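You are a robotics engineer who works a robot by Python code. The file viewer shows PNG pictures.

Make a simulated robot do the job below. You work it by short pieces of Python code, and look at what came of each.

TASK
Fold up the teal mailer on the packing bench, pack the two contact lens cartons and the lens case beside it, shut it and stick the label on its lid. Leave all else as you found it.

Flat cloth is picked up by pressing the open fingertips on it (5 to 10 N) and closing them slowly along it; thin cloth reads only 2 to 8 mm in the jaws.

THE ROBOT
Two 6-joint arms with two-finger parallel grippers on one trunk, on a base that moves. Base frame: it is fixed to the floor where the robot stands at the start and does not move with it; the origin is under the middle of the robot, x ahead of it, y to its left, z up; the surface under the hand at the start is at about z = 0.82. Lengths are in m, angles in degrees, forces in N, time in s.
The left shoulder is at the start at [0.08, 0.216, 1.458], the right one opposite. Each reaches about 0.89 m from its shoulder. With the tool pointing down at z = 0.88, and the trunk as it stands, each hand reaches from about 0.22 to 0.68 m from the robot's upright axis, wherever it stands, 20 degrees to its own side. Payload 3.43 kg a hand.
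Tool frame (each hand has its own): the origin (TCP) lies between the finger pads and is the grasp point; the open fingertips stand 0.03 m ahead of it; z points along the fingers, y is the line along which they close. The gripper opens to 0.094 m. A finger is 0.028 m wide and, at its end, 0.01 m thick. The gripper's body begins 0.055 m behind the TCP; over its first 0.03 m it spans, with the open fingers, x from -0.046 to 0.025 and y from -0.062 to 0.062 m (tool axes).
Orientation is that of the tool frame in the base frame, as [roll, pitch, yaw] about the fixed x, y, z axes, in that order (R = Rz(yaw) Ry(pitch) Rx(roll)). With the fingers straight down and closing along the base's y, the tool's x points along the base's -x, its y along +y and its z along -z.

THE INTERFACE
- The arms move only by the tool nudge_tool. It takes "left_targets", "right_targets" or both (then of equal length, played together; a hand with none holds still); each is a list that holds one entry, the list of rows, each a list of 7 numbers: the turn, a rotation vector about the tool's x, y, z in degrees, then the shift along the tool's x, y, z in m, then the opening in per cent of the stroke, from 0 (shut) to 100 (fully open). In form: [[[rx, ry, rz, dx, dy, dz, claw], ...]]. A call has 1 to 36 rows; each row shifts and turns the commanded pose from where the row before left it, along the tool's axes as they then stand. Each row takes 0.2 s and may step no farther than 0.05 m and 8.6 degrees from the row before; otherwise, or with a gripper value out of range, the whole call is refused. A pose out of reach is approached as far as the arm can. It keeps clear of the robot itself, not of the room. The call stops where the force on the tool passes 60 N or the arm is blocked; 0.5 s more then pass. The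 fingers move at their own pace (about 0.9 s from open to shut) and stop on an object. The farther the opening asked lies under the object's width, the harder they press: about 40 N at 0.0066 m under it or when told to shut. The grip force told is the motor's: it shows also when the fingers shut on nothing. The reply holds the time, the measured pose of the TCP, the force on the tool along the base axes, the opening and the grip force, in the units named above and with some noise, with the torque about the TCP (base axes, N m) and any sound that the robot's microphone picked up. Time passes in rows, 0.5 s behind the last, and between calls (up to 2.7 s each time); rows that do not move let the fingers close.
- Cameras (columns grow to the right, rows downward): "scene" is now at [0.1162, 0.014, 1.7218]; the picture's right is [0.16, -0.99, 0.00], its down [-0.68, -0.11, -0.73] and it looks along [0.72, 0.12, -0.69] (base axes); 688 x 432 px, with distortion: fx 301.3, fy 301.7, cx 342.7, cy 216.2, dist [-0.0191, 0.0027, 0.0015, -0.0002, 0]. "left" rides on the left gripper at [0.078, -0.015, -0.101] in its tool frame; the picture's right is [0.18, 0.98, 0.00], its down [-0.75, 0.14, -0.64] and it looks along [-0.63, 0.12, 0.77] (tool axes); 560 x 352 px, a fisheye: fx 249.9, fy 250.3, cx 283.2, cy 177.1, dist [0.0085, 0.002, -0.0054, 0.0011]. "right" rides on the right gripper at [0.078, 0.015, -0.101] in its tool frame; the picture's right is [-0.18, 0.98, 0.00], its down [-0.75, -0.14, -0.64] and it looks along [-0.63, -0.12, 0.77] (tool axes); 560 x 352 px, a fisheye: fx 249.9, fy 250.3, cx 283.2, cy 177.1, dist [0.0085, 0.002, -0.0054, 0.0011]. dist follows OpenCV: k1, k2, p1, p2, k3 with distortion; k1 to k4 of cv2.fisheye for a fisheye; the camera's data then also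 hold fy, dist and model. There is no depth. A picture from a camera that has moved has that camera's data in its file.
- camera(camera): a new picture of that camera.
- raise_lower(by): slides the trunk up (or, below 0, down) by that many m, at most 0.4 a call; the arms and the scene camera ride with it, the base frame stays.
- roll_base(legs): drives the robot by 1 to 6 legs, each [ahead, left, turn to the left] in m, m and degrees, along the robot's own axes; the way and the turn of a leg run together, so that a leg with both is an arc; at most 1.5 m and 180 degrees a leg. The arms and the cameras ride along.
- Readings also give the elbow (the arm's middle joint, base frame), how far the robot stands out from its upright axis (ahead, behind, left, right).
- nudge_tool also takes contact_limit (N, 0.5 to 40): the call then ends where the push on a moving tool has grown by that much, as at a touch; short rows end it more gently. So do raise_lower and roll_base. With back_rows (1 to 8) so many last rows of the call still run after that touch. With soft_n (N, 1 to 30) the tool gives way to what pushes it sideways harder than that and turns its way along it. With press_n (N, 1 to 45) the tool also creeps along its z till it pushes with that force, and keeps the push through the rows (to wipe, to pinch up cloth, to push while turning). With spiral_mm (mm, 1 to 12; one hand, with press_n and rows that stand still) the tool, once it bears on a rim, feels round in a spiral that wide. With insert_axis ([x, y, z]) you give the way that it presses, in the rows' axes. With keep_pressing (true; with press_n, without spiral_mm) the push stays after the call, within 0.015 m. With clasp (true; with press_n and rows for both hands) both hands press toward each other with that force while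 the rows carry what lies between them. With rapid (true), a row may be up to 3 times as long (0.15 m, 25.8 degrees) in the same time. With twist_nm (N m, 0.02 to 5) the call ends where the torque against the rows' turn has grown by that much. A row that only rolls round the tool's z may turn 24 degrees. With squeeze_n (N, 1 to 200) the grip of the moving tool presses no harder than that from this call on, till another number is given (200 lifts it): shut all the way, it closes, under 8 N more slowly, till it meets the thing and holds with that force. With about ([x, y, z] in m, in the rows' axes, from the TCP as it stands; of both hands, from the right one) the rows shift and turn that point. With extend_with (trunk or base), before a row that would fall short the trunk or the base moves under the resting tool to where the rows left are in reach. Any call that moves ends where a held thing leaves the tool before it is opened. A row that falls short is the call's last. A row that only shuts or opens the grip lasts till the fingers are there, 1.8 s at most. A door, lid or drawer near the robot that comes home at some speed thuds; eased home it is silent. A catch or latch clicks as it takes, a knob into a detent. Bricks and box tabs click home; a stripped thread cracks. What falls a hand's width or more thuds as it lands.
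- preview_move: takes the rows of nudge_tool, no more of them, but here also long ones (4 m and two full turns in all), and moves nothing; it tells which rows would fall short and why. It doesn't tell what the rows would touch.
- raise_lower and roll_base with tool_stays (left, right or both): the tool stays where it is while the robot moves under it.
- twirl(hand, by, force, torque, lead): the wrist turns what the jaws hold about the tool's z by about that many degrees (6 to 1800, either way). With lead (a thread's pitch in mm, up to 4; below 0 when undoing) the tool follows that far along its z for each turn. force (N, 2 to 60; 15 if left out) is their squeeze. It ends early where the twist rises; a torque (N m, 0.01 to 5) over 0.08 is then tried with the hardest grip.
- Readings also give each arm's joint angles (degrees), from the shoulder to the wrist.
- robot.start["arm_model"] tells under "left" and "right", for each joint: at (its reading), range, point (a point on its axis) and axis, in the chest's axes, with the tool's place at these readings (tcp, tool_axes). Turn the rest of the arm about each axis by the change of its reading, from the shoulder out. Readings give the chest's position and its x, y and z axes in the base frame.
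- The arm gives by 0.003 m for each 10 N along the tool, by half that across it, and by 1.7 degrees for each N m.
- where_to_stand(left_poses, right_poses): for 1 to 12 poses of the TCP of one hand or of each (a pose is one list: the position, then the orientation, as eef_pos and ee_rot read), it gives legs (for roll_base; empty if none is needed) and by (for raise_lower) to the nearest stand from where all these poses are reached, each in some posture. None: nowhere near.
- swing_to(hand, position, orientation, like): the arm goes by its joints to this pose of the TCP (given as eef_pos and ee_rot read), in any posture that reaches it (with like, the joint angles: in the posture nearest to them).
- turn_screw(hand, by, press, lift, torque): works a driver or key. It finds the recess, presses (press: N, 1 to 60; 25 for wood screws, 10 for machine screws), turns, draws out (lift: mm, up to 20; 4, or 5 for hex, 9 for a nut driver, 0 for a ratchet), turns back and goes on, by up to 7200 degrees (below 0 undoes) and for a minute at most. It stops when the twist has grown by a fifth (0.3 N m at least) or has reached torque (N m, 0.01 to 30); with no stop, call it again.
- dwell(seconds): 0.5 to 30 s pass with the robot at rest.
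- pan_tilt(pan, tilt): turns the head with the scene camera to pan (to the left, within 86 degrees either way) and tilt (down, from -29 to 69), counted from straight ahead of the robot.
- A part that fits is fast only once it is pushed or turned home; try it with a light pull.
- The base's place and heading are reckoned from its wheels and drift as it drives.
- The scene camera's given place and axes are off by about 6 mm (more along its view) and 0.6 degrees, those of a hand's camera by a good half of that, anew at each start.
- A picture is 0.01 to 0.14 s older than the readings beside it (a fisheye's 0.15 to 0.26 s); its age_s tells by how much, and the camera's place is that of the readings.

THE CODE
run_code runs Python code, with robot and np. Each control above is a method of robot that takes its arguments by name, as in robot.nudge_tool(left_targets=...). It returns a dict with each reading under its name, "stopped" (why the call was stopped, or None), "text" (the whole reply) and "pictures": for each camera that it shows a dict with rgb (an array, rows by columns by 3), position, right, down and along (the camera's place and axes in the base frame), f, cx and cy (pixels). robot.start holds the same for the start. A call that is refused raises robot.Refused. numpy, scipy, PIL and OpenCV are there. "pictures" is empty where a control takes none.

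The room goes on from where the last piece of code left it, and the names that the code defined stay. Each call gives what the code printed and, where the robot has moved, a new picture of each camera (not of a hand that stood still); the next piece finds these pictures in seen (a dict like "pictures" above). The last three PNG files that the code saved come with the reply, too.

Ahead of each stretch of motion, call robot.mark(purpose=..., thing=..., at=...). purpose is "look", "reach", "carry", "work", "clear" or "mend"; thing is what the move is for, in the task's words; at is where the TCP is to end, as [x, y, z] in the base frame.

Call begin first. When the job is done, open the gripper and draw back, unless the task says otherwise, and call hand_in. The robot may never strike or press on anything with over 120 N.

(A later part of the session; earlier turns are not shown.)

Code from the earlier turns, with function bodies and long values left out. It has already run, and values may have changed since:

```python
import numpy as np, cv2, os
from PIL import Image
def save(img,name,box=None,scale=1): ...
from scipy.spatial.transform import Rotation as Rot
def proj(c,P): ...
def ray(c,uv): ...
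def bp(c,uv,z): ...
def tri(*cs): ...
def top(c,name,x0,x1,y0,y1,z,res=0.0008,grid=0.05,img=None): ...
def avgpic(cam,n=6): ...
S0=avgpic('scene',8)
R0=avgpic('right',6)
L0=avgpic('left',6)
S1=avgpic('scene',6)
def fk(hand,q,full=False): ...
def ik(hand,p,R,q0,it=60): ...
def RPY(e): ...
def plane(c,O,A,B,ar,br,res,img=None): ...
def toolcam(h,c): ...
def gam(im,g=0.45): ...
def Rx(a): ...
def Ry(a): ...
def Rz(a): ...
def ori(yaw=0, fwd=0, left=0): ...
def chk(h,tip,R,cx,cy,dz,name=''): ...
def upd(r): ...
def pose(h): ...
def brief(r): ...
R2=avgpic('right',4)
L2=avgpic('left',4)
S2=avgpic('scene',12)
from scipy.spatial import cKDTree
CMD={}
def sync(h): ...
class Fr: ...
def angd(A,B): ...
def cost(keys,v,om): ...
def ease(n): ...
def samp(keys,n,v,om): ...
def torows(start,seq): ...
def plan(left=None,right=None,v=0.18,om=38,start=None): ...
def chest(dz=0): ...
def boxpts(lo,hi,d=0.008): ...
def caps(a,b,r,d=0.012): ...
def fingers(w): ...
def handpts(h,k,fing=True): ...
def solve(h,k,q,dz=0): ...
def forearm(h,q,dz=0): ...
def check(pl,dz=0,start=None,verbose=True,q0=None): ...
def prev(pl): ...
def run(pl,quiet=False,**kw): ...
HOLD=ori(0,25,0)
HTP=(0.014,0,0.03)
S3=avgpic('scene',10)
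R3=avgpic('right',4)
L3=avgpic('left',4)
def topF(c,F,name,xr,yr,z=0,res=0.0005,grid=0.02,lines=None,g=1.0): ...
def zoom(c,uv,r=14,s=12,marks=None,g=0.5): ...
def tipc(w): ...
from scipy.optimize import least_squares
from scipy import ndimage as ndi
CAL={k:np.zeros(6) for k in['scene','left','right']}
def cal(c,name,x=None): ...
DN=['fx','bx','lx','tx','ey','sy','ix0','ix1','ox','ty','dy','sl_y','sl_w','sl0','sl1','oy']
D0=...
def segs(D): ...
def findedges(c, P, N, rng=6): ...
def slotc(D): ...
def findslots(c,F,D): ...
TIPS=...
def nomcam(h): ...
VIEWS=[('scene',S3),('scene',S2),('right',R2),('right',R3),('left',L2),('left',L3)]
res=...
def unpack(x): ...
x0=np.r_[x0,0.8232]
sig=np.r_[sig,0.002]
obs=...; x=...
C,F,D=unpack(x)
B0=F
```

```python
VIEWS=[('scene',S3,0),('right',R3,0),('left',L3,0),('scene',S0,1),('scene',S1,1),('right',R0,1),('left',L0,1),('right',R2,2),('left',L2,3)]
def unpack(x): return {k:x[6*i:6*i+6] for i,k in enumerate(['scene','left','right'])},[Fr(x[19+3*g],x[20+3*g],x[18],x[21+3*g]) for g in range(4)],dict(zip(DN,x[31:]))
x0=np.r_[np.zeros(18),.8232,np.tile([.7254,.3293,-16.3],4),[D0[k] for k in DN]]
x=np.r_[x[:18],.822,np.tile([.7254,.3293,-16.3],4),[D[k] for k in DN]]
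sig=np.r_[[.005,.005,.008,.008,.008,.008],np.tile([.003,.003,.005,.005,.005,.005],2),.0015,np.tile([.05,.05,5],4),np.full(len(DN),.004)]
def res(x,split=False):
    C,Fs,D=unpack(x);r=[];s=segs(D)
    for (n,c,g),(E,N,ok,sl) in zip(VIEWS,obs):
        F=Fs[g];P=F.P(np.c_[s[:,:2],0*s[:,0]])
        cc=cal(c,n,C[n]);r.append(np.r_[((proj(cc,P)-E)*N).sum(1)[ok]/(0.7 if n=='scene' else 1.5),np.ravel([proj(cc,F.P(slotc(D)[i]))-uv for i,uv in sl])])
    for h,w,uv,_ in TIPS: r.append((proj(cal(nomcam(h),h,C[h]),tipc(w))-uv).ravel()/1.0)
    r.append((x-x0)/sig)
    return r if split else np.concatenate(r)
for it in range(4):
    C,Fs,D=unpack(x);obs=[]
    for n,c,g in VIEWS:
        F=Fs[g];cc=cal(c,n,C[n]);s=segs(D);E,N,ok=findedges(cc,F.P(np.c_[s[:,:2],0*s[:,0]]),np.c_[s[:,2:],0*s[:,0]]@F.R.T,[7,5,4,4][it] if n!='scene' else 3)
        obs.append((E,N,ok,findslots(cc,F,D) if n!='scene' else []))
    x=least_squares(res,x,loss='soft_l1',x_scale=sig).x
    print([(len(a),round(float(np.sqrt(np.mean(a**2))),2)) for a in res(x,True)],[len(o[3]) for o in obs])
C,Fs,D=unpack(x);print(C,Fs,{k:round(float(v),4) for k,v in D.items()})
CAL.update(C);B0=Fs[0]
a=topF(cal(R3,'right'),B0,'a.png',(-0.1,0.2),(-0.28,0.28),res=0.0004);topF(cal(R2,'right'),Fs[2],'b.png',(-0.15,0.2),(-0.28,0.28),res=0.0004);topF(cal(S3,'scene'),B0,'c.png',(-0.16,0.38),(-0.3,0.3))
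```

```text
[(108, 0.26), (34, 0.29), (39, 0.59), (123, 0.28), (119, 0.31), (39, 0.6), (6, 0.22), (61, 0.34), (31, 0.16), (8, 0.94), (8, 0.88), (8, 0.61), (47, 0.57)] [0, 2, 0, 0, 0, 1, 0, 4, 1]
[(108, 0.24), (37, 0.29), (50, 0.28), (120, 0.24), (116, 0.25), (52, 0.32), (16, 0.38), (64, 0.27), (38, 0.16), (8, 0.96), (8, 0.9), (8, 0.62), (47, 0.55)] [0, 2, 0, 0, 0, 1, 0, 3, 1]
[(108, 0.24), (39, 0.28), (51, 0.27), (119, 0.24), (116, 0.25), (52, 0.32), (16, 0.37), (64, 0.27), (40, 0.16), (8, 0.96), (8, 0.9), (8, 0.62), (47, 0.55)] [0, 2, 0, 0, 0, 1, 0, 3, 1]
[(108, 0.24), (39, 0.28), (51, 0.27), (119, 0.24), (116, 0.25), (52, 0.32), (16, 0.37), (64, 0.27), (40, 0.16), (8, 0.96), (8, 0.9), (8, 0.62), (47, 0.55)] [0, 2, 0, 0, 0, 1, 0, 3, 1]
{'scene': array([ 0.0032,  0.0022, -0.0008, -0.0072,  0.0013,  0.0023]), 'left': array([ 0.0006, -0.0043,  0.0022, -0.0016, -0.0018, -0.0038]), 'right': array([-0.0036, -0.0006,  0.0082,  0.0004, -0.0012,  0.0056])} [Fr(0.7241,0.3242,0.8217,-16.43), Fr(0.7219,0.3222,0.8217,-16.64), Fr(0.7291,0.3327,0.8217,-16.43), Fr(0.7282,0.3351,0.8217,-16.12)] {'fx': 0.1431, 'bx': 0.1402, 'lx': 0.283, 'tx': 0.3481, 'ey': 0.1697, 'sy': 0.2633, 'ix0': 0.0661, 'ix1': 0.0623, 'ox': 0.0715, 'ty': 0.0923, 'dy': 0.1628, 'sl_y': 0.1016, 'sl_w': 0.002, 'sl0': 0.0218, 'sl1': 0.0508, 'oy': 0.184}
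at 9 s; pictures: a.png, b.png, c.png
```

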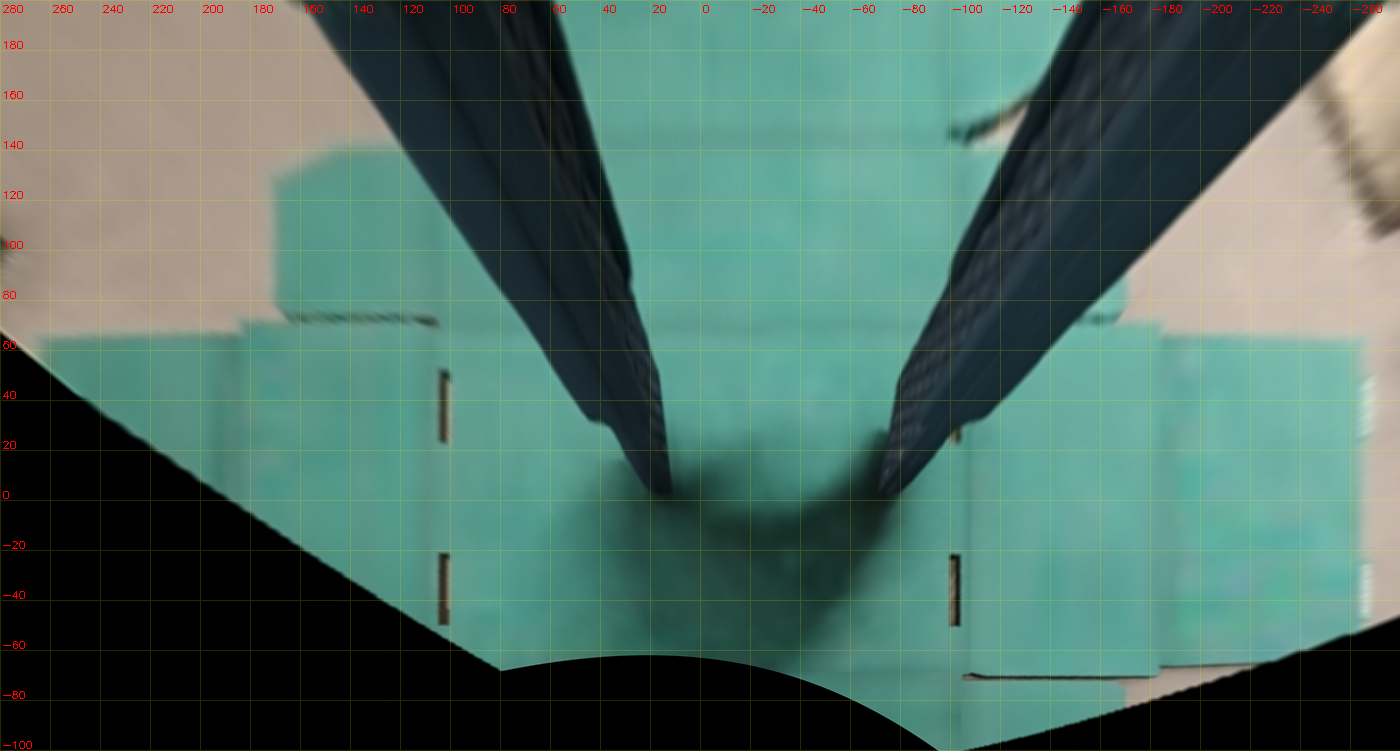

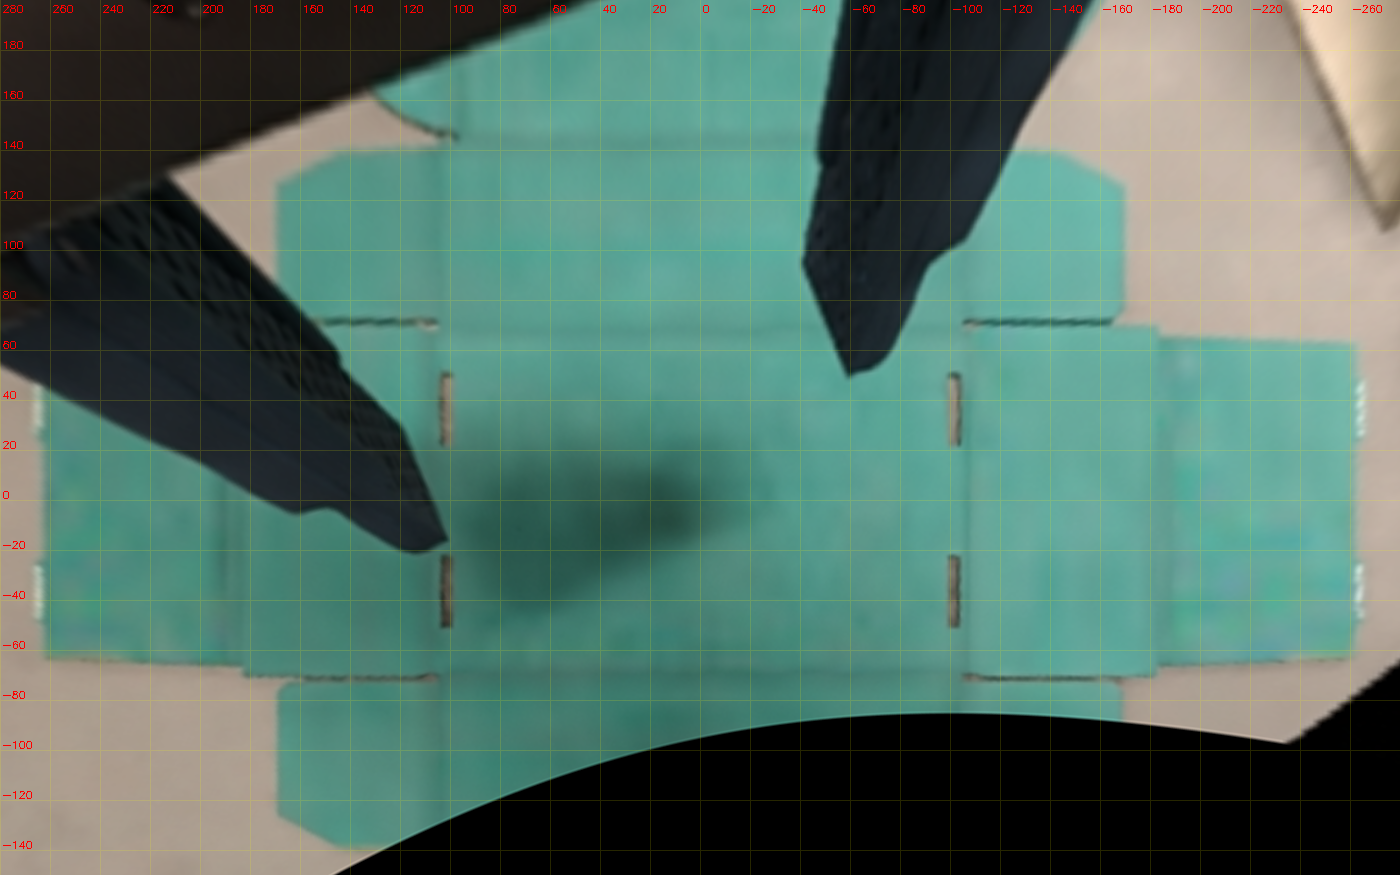

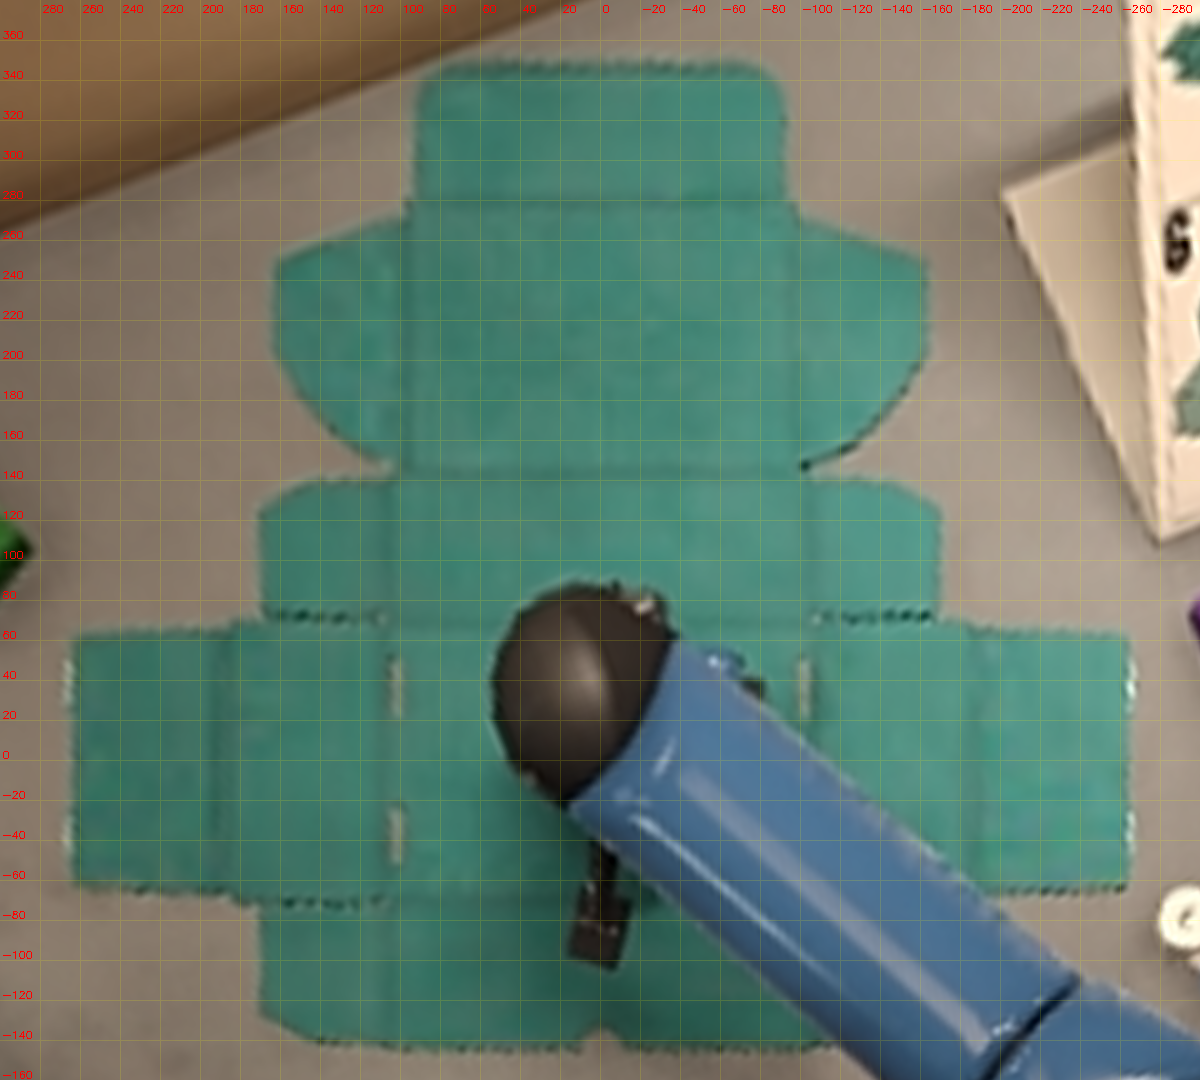

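```python
G=dict(fx=.069,sy=.1065,lh=.1455,th=.279,te=.348,fe=.143,eh=.105,ee=.1697,o=.183,s=.189,i=.263,dh=.096,de=.163)
def Hm(pt,ax,ang):
    M=np.eye(4);R=Rot.from_rotvec(np.array(ax,float)*np.radians(ang)).as_matrix();M[:3,:3]=R;M[:3,3]=np.array(pt)-R@np.array(pt);return M
def panels(A={}):
    a=lambda k:A.get(k,0);g=G;out={}
    def put(n,M,poly): P=np.c_[np.array(poly,float),np.zeros(len(poly))];out[n]=P@M[:3,:3].T+M[:3,3]
    def rect(x0,x1,y): return [(x0,-y),(x0,y),(x1,y),(x1,-y)]
    I=np.eye(4);put('floor',I,rect(-g['fx'],g['fx'],g['sy']))
    Mb=Hm([g['fx'],0,0],[0,-1,0],a('back'));Mf=Hm([-g['fx'],0,0],[0,1,0],a('front'))
    Ml=Mb@Hm([g['lh'],0,0],[0,-1,0],a('lid'));Mt=Ml@Hm([g['th'],0,0],[0,-1,0],a('tuck'))
    put('back',Mb,rect(g['fx'],g['lh'],g['eh']));put('front',Mf,rect(-g['fe'],-g['fx'],g['eh']));put('lid',Ml,rect(g['lh'],g['th'],g['dh']))
    put('tuck',Mt,[(g['th'],-.093),(g['th'],.093),(.333,.092),(.344,.086),(g['te'],.075),(g['te'],-.075),(.344,-.086),(.333,-.092)])
    for s,n in((1,'L'),(-1,'R')):
        m=lambda P:[(x,s*y) for x,y in P]
        ear=[(.072,g['eh']),(.072,.164),(.077,g['ee']),(.127,g['ee']),(.140,.146),(.141,g['eh'])]
        put('be'+n,Mb@Hm([0,s*g['eh'],0],[s,0,0],a('be'+n)),m(ear));put('fe'+n,Mf@Hm([0,s*g['eh'],0],[s,0,0],a('fe'+n)),m([(-x,y) for x,y in ear]))
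        put('d'+n,Ml@Hm([0,s*g['dh'],0],[s,0,0],a('d'+n)),m([(.148,g['dh']),(.153,.116),(.166,.136),(.185,.153),(.208,g['de']),(.250,g['de']),(.273,g['dh'])]))
        Mo=Hm([0,s*g['sy'],0],[s,0,0],a('o'+n));Ms=Mo@Hm([0,s*g['o'],0],[s,0,0],a('s'+n));Mi=Ms@Hm([0,s*g['s'],0],[s,0,0],a('i'+n))
        put('o'+n,Mo,m([(-.0705,g['sy']),(.0705,g['sy']),(.0705,g['o']),(-.0705,g['o'])]));put('s'+n,Ms,m([(-.066,g['o']),(.066,g['o']),(.066,g['s']),(-.066,g['s'])]))
        put('i'+n,Mi,m([(-.066,g['s']),(.066,g['s']),(.0622,g['i']),(-.0622,g['i'])]))
    return out
def overlay(c,F,A,name=None,box=None,s=3,g=0.8,only=None,extra=None):
    box=box or (0,0,c['rgb'].shape[1],c['rgb'].shape[0])
    im=cv2.resize(gam(c['rgb'],g)[box[1]:box[3],box[0]:box[2]],None,fx=s,fy=s,interpolation=cv2.INTER_CUBIC)
    Ls=[] if A is None else [F.P(P) for n,P in panels(A).items() if not only or n in only]
    for P in Ls+(extra or []):
        Q=np.vstack([np.linspace(P[i],P[(i+1)%len(P)],10) for i in range(len(P))])
        uv=(proj(c,Q)-box[:2]+.5)*s-.5
        cv2.polylines(im,[np.round(np.clip(uv,-5000,5000)*16).astype(np.int32)],True,(255,40,40),1,cv2.LINE_AA,4)
    if name: Image.fromarray(im).save(name)
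    return im
def pic(n,k=4): return cal(avgpic(n,k),n)
def fitpose(views,F,rngs=(8,4,3),sel=None):
    x=np.r_[F.o[:2],F.yaw];z=F.o[2];s=segs(D)
    if sel is not None: s=s[sel(s)]
    P=np.c_[s[:,:2],0*s[:,0]];N0=np.c_[s[:,2:],0*s[:,0]]
    for rg in rngs:
        F=Fr(x[0],x[1],z,x[2]);ob=[findedges(c,F.P(P),N0@F.R.T,rg) for c in views]
        f=lambda x:np.concatenate([((proj(c,Fr(x[0],x[1],z,x[2]).P(P))-E)*N).sum(1)[ok] for c,(E,N,ok) in zip(views,ob)])
        x=least_squares(f,x,loss='soft_l1',x_scale=[.001,.001,.3]).x
    print('fit n',[int(o[2].sum()) for o in ob],'rms',round(float(np.sqrt(np.mean(f(x)**2))),2))
    return Fr(x[0],x[1],z,x[2])
RB=Fr(0.1816,0.3131,0.8217,5.5);B1=Fr(*RB.P([0.395,0.025,0]),5.5)
def dragF(t):
    a=RB.inv(B0.o);b=RB.inv(B1.o);p=np.array([a[0]+(b[0]-a[0])*t,a[1]+(b[1]-a[1])*(1-(1-t)**2),0]);return Fr(*RB.P(p),B0.yaw+(B1.yaw-B0.yaw)*t)
ln=[]
for t in(0.3,0.6,1): ln+=[RB.inv(dragF(t).P(P)) for n,P in panels().items() if n in('iR','iL','dL','front','tuck','floor')]
topF(cal(S3,'scene'),RB,'a.png',(0.22,0.95),(-0.65,0.45),res=0.0008,grid=0.05,lines=ln);print(RB.inv(B0.o),B1)
```

```text
[ 0.541 -0.041 -0.   ] Fr(0.5724,0.3758,0.8217,5.50)
at 9 s; pictures: a.png
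```

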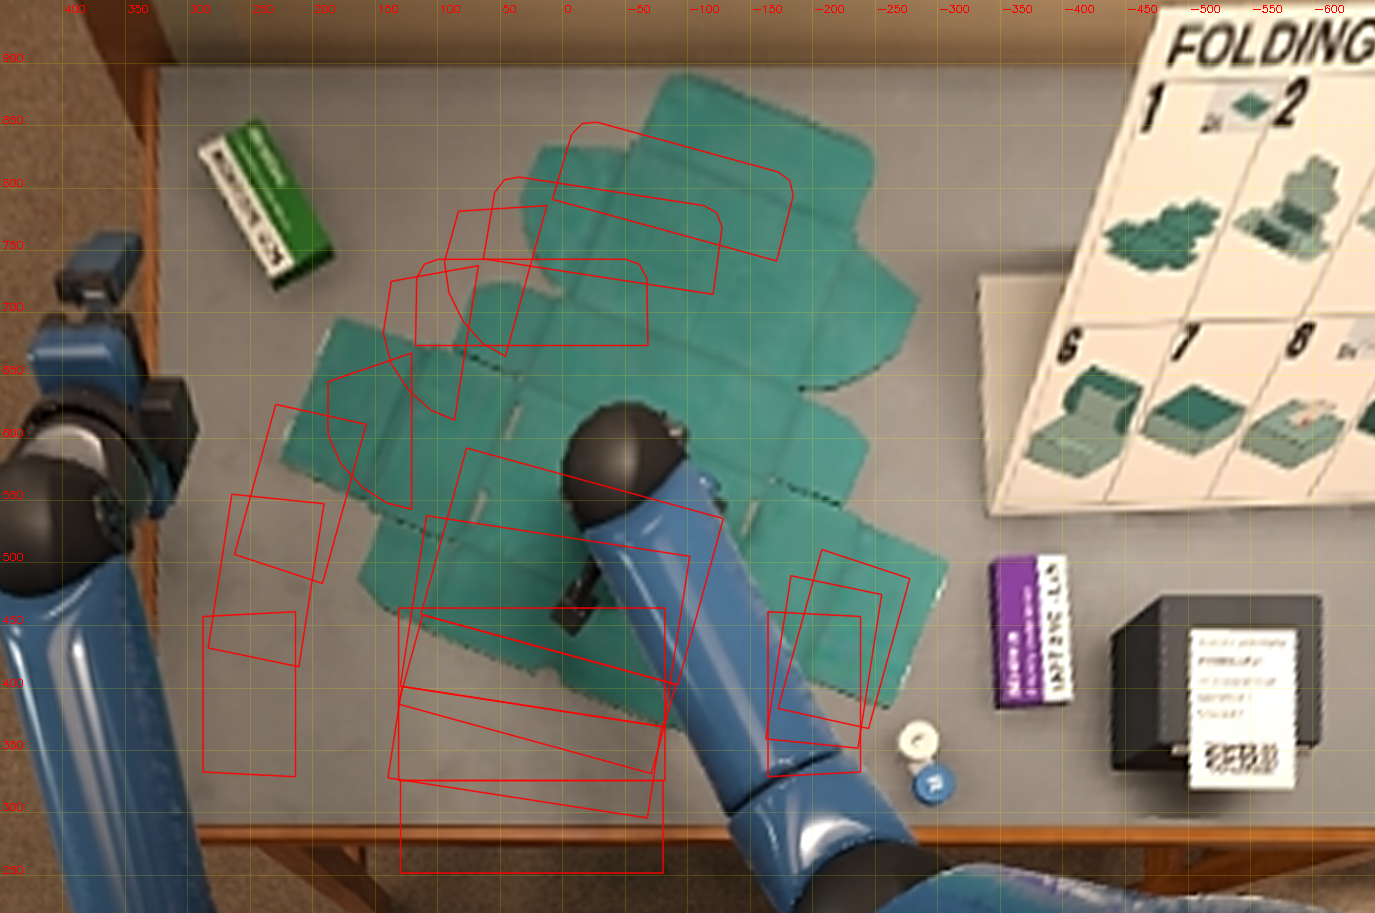

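```python
p0,Rr0,w0=CMD['right'];pl_=B0.inv(p0)-[0,0,0.0025];Rl_=B0.R.T@Rr0
robot.mark(purpose="carry",thing="teal mailer",at=[float(v) for v in B1.P(pl_)])
keys=[[dragF(t).P(pl_),dragF(t).R@Rl_,w0] for t in np.linspace(0,1,11)]
pl=plan(right=keys[1:],v=0.06,start={'right':keys[0]})
pl['right']=[keys[0],keys[0]]+pl['right']
check(pl);r=run(pl)
```

```text
rows 16 hand gap (np.float64(0.172), 12) body z {'right': (np.float64(0.072), 0)} unreach [] dq {'right': 2} q end {'right': array([-42.,  -7.,   0.,  93., -18., -69.,  46.])}
t 12.3 stopped: None
  left [0.6923, 0.6303, 1.0104] [125.0, -0.1, 95.9] F [0.8, -0.3, -0.5] T [0.0, 0.01, -0.01] w 0.0939 0.1 q [9.3, -9.3, 0.0, 112.0, 9.8, -48.4, -101.8]
  right [0.5772, 0.3471, 0.8557] [-179.9, 25.6, -174.3] F [3.1, 0.5, 7.1] T [-0.03, -0.11, -0.03] w 0.08 0.1 q [-42.8, -6.8, 0.0, 93.9, -18.4, -68.7, 46.8]
  >> right joints allow a turn about the tool's z of: [120.0, -210.0]
  chest z 1.4591
  err right [ 0.0017 -0.      0.0019] 0.61
at 12 s; pictures: scene, right
```

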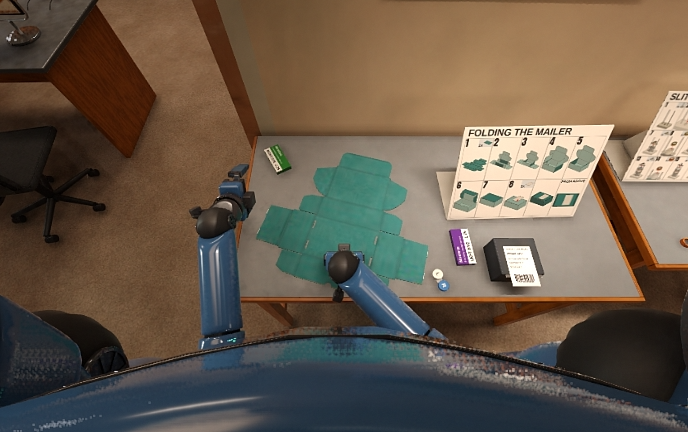

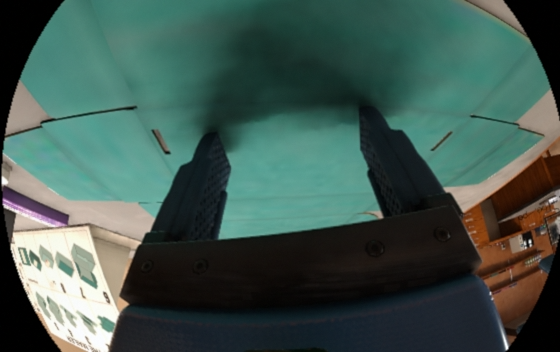

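```python
S=pic('scene',6);Rr=pic('right');L=pic('left')
topF(S,RB,'a.png',(0.22,0.85),(-0.4,0.35),res=0.0007,grid=0.05)
```

```text
at 12 s; pictures: a.png
```

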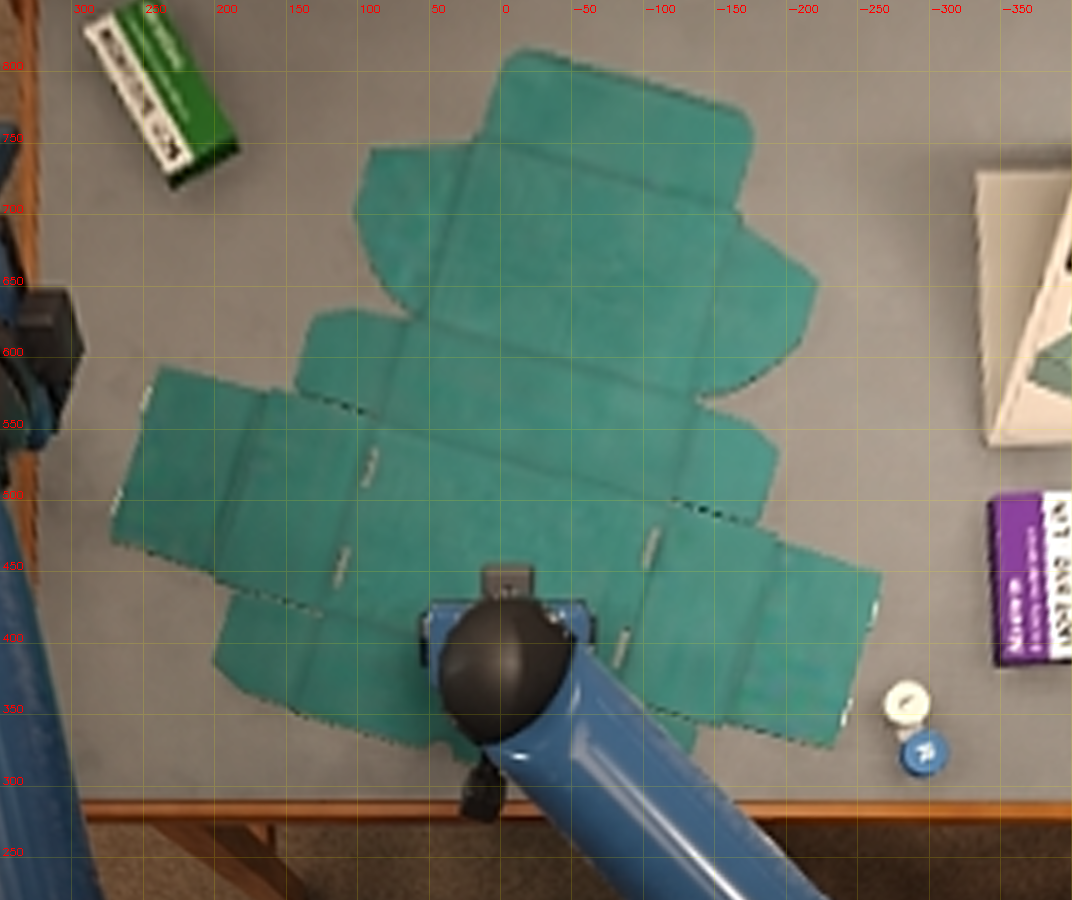

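```python
B=fitpose([S,Rr,L],Fr(*RB.P([0.461,0.003,0]),5.5-16));print(B,RB.inv(B.o))
RB2=Fr(*RB.P([0.055,-0.03,0]),5.5-8)
Bv=Fr(*RB.P(RB2.inv(B.o)),B.yaw+8)   # where the blank will lie relative to the robot, drawn in today's frame
print(RB2.inv(B.o))
kr=Bv.key([0.005,-0.04,0.02],HOLD,0.08,HTP)
kl=Bv.key([0.27,0.09,0.08],ori(-90,35,0),0.094)
up=[CMD['right'][0]+[0,0,0.015],CMD['right'][1],0.08]
pl=plan(left=[kl],right=[up,kr]);q=check(pl);prev(pl)
for dz in(-0.18,-0.22):
  for h,k in(('left',kl),('right',kr),('right',Bv.key([0.005,-0.04,0.0],HOLD,0.08,HTP)),('left',Bv.key([0.356,0.055,0.0],ori(-90,-2,0),.094,(0,.047,.03))),('left',Bv.key([0.356,0.055,0.025],ori(-90,-2,0),.094,(0,.047,.03))),('left',Bv.key([0.32,0.055,0.055],ori(-90,0,0),.094,(0,.047,.03)))):
    qq,e=solve(h,k,q[h],dz);o,Cc=chest(dz);print(dz,h,qq.round(),round(e,4),RB.inv(fk(h,qq,True)[2][3]@Cc.T+o))
```

```text
fit n [106, 43, 47] rms 0.6
Fr(0.6415,0.3592,0.8217,-10.89) [0.4622 0.0018 0.    ]
[0.3989 0.0882 0.    ]
rows 7 hand gap (np.float64(0.039), 6) body z {'left': (np.float64(0.116), 6), 'right': (np.float64(0.078), 0)} unreach [] dq {'left': 8, 'right': 3} q end {'left': array([ -7.,  19.,   0.,  71.,   1., -55., -91.]), 'right': array([-50.,   1.,   0.,  89., -22., -77.,  61.])}
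every row is in reach
-0.18 left [ -7.  24.   0.  97.   1. -86. -91.] 0.0 [0.2568 0.1943 0.1408]
-0.18 right [ -50.    5.    0.  117.  -22. -107.   49.] 0.0 [ 0.1262 -0.1594  0.1004]
-0.18 right [ -50.    4.    0.  114.  -22. -104.   50.] 0.0 [ 0.1209 -0.1657  0.0989]
-0.18 left [-11.  69.   0.   5.   0. -76. -88.] 0.0062 [0.4237 0.1521 0.361 ]
-0.18 left [-11.  64.   0.  21.   0. -86. -88.] 0.0 [0.4137 0.154  0.3296]
-0.18 left [ -11.   48.    0.   58.    0. -105.  -88.] 0.0 [0.3666 0.162  0.2415]
-0.22 left [ -7.  27.   0. 101.   1. -92. -91.] 0.0 [0.2725 0.1923 0.1103]
-0.22 right [ -50.    9.    0.  121.  -23. -114.   46.] 0.0 [ 0.139  -0.1443  0.065 ]
-0.22 right [ -50.    7.    0.  119.  -23. -111.   47.] 0.0 [ 0.1322 -0.1523  0.0624]
-0.22 left [-11.  62.   0.  28.   0. -91. -88.] 0.0 [0.4091 0.1548 0.2779]
-0.22 left [-11.  61.   0.  34.   0. -97. -88.] 0.0 [0.4067 0.1553 0.272 ]
-0.22 left [ -11.   49.    0.   62.    0. -111.  -88.] 0.0 [0.3728 0.1608 0.2104]
at 12 s; pictures: scene
```

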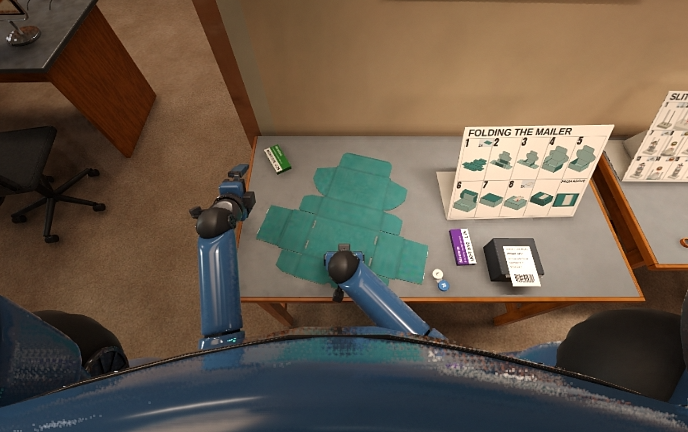

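```python
def boxedges(lo,hi):
    (a,b,c),(d,e,f)=lo,hi
    return [np.array(x) for x in([(a,b,c),(d,b,c),(d,e,c),(a,e,c)],[(a,b,f),(d,b,f),(d,e,f),(a,e,f)],[(a,b,c),(a,b,f),(a,e,f),(a,e,c)],[(d,b,c),(d,b,f),(d,e,f),(d,e,c)])]
ex=[]
for h,s in(('left',-1),('right',1)):
    p,R=pose(h)
    for lo,hi in[([-.025,-.052,-.12],[.025,.052,-.06]),([-.048,-.017,-.125],[-.025,.017,-.075]),([.07,s*.015-.015,-.122],[.1,s*.015+.015,-.096])]:
        ex+=[p+e@R.T for e in boxedges(lo,hi)]
a=overlay(S,B,None,None,(180,155,270,255),7,0.5);b=overlay(S,B,None,None,(180,155,270,255),7,0.5,extra=ex)
Image.fromarray(np.hstack([a,b])).save('a.png')
a=overlay(S,B,None,None,(300,225,390,315),7,0.5);b=overlay(S,B,None,None,(300,225,390,315),7,0.5,extra=ex)
Image.fromarray(np.hstack([a,b])).save('b.png')
```

```text
at 12 s; pictures: a.png, b.png
```

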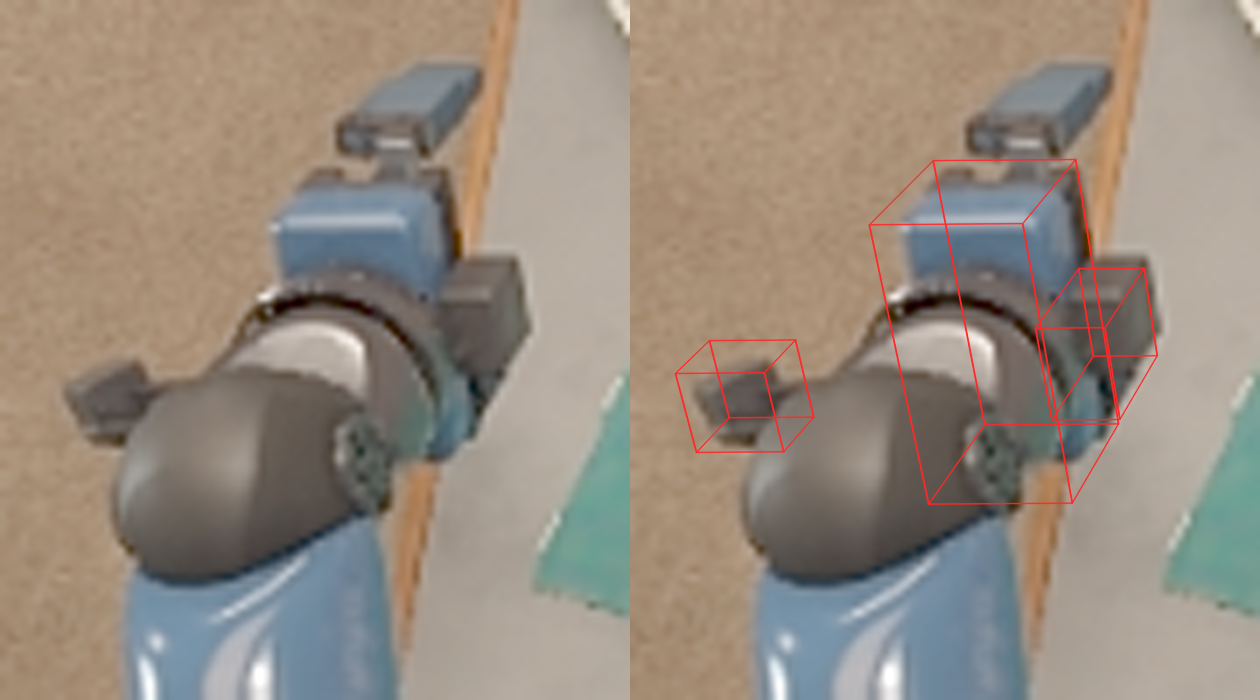

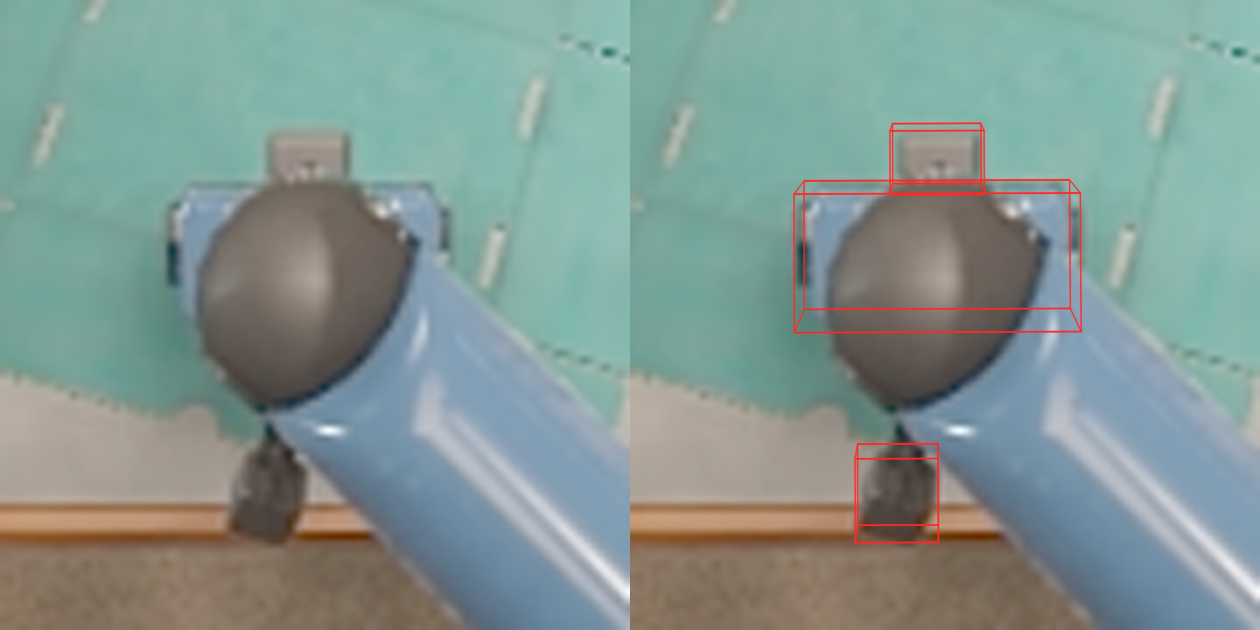

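```python
BODY={h:np.vstack([boxpts([-.025,-.051,-.115],[.025,.051,-.055],.006),boxpts([-.046,-.016,-.118],[-.025,.016,-.066],.006),
   boxpts([.07,s*.015-.015,-.122],[.1,s*.015+.015,-.094]),boxpts([.025,s*.008-.008,-.122],[.07,s*.008+.008,-.106]),
   caps([0,0,-.15],[0,0,-.2],.037),caps([0,0,-.205],[0,0,-.205],.044)]) for h,s in(('left',-1),('right',1))}
def fingers(w):
    a=np.vstack([boxpts([-.014,w/2,.005],[.014,w/2+.01,.03],.004),boxpts([-.015,w/2,-.062],[.015,w/2+.015,.005],.005)])
    return np.vstack([a,a*[1,-1,1]])
def forearm(h,q,dz=0):
    o,C=chest(dz);pts=fk(h,q,True)[2]@C.T+o
    return np.vstack([caps(pts[4],pts[5],.039,.015),caps(pts[3],pts[3],.058,.02)])
def panelpts(A,d=0.004,names=None):
    out={}
    for n,P in panels(A).items():
        if names and n not in names: continue
        c=P.mean(0);L=[]
        for a,b in zip(P,np.roll(P,-1,0)):
            e=np.linspace(a,b,max(2,int(np.linalg.norm(b-a)/d)));m=max(2,int(np.linalg.norm((a+b)/2-c)/d))
            L.append((c+np.linspace(0,1,m)[:,None,None]*(e-c)[None]).reshape(-1,3))
        out[n]=np.vstack(L)
    return out
def gaps(h,k,F,A,fing=True,lim=0.02,skip=()):
    T=cKDTree(F.inv(handpts(h,k,fing)))
    d={n:round(float(T.query(P)[0].min()),3) for n,P in panelpts(A).items() if n not in skip}
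    return {n:v for n,v in d.items() if v<lim}
HOLD1=Rz(30)@ori(0,30,0)
def lidkey(F,al,tau,Y=0.055,dep=0.032,w=0,Rr=0.21):
    a=np.radians(al);t=np.radians(tau)
    return F.key([.069+Rr*np.cos(a)-dep*np.sin(t),Y,Rr*np.sin(a)+dep*np.cos(t)],ori(-90,tau,0),w)
kh=Bv.key([0.0,-0.06,0],HOLD1,0.01,HTP)
st={'left':lidkey(Bv,0,0),'right':kh}
qa=check(plan(left=[lidkey(Bv,a,a*1.2) for a in(5,10,15,20,25)],start=st),-0.2,st,q0=q)
st2={'left':lidkey(Bv,25,30),'right':kh}
for tf in(30,40):
    qb=check(plan(left=[lidkey(Bv,a,30+(tf-30)*(a-25)/95) for a in range(30,121,5)],start=st2),0.045,st2,q0=qa)
for a in(100,110,120,125): print(a,gaps('right',kh,Bv,dict(back=a,tuck=90-a+30),skip=('floor',)))
kr=Bv.key([0.0,-0.06,0.02],HOLD1,0.01,HTP)
pl=plan(left=[kl],right=[up,kr]);q=check(pl)
print(solve('right',kr,q['right'],-0.2))
```

```text
rows 5 hand gap (np.float64(0.055), 1) body z {'left': (np.float64(0.127), 0)} unreach [] dq {'left': 14} q end {'left': array([ -12.,   28.,    0.,  104.,   -2., -102.,  -88.])}
rows 11 hand gap (np.float64(0.097), 10) body z {'left': (np.float64(0.183), 0)} unreach [] dq {'left': 9} q end {'left': array([-17., -29.,   0., 138.,  -4., -79., -81.])}
rows 11 hand gap (np.float64(0.094), 10) body z {'left': (np.float64(0.182), 0)} unreach [] dq {'left': 10} q end {'left': array([-20., -37.,   0., 136.,  -8., -60., -77.])}
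100 {}
110 {'lid': 0.015, 'dR': 0.016}
120 {'lid': 0.001, 'tuck': 0.002, 'dR': 0.0}
125 {'back': 0.016, 'lid': 0.001, 'tuck': 0.001, 'dR': 0.001}
rows 7 hand gap (np.float64(0.121), 6) body z {'left': (np.float64(0.122), 6), 'right': (np.float64(0.086), 0)} unreach [] dq {'left': 8, 'right': 4} q end {'left': array([ -7.,  19.,   0.,  71.,   1., -55., -91.]), 'right': array([-44.,  -9.,   0.,  98., -12., -61.,  26.])}
(array([-43.7185,  -3.3345,   0.    , 129.3538, -11.013 , -97.7832,  18.0236]), np.float64(1.67321859686333e-05))
at 12 s; pictures: none, as the robot has not moved
```

```python
kr=Bv.key([-0.02,-0.06,0.02],HOLD1,0.01,HTP)
up=[CMD['right'][0]+[0,0,0.018],CMD['right'][1],0.075]
pl=plan(left=[kl],right=[up,kr]);q=check(pl)
robot.mark(purpose="reach",thing="teal mailer",at=[float(v) for v in B.key([0.27,0.09,0.08],ori(-90,35,0),0.094)[0]])
r=run(pl)
leg=Rz(4)@[0.055,-0.03,0]
r=upd(robot.roll_base(legs=[[float(leg[0]),float(leg[1]),-8]]));brief(r);print(r['robot x, y, heading'])
if not r['stopped']:
    r=upd(robot.raise_lower(by=-0.21,tool_stays='both'));brief(r)
```

```text
rows 7 hand gap (np.float64(0.122), 6) body z {'left': (np.float64(0.122), 6), 'right': (np.float64(0.085), 0)} unreach [] dq {'left': 8, 'right': 3} q end {'left': array([ -7.,  19.,   0.,  71.,   1., -55., -91.]), 'right': array([-47., -11.,   0., 100., -14., -62.,  29.])}
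t 14.2 stopped: None
  left [0.8268, 0.5158, 0.9269] [145.0, 0.0, 87.0] F [0.2, -0.6, 0.0] T [-0.01, 0.03, 0.0] w 0.0939 0.1 q [-7.5, 18.8, 0.0, 72.2, 0.7, -55.9, -91.2]
  right [0.5441, 0.3779, 0.8741] [179.9, 29.7, -153.1] F [0.4, -0.4, 0.1] T [0.01, -0.01, -0.01] w 0.0092 0.0 q [-47.0, -11.3, 0.0, 100.1, -13.9, -62.4, 29.3]
  >> left joints allow a turn about the tool's z of: [80.0, -260.0]
  >> right joints allow a turn about the tool's z of: [140.0, -200.0]
  chest z 1.459
  err left [-0.0004 -0.0004  0.0006] 0.11
  err right [-0.0005 -0.001  -0.0006] 0.35
t 15.9 stopped: None
  left [0.9092, 0.3976, 0.9258] [145.1, -0.1, 79.1] F [0.2, -0.2, 0.2] T [0.01, 0.02, 0.0] w 0.0939 0.0 q [-7.4, 18.7, 0.0, 72.2, 0.7, -55.8, -91.3]
  right [0.611, 0.3021, 0.8733] [179.8, 29.9, -161.1] F [0.6, -0.5, 0.0] T [-0.01, 0.04, 0.01] w 0.0092 0.0 q [-47.2, -11.3, 0.0, 100.1, -14.2, -62.1, 29.6]
  chest z 1.4582
[0.2393, 0.2875, -2.6]
t 19.5 stopped: None
  left [0.9076, 0.3988, 0.928] [144.8, 0.0, 79.1] F [0.2, 0.1, -0.2] T [-0.04, -0.03, 0.0] w 0.0939 0.1 q [-7.5, 25.8, 0.0, 100.2, 0.6, -90.9, -90.9]
  right [0.6073, 0.3028, 0.8749] [179.9, 30.1, -161.1] F [-0.7, -0.7, 0.4] T [0.0, 0.01, 0.0] w 0.0092 0.3 q [-47.2, -4.2, 0.0, 132.6, -12.8, -100.8, 20.4]
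  chest z 1.2476
at 20 s; pictures: scene, right, left
```

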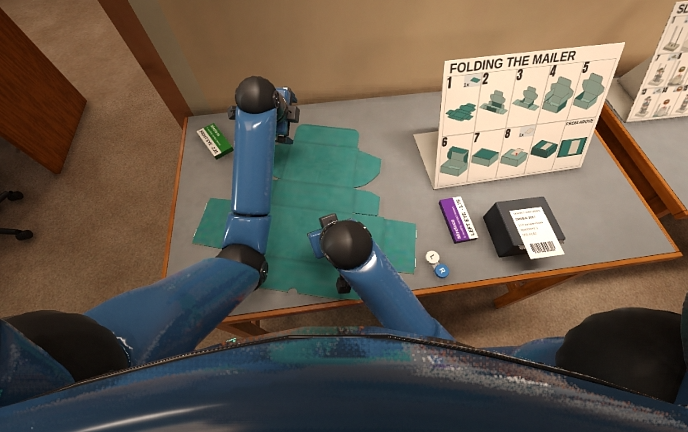

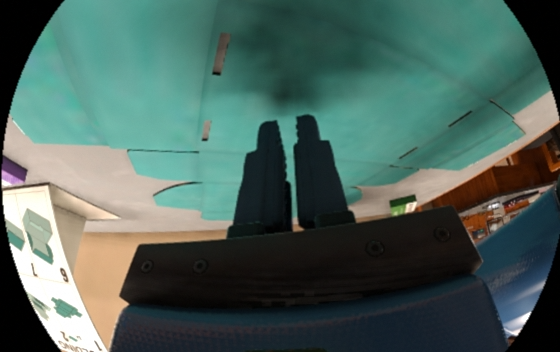

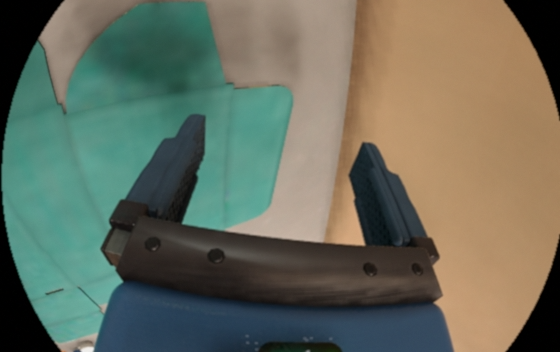

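```python
for h in['left','right']: sync(h)
S=pic('scene',6);Rr=pic('right');L=pic('left')
for v in([S],[Rr],[L],[S,Rr,L]): print(fitpose(v,B))
B=fitpose([S,Rr,L],B)
overlay(L,B,{},'a.png',None,2.4);overlay(Rr,B,{},'b.png',None,2.4)
save(S['rgb'],'c.png',(425,35,630,195),6.5)
SHEET=S
```

```text
fit n [75] rms 0.16
Fr(0.6391,0.3598,0.8217,-10.66)
fit n [72] rms 0.54
Fr(0.6420,0.3623,0.8217,-10.68)
fit n [37] rms 0.61
Fr(0.6375,0.3626,0.8217,-11.22)
fit n [75, 72, 35] rms 0.92
Fr(0.6391,0.3615,0.8217,-10.79)
fit n [75, 72, 35] rms 0.92
at 20 s; pictures: a.png, b.png, c.png
```

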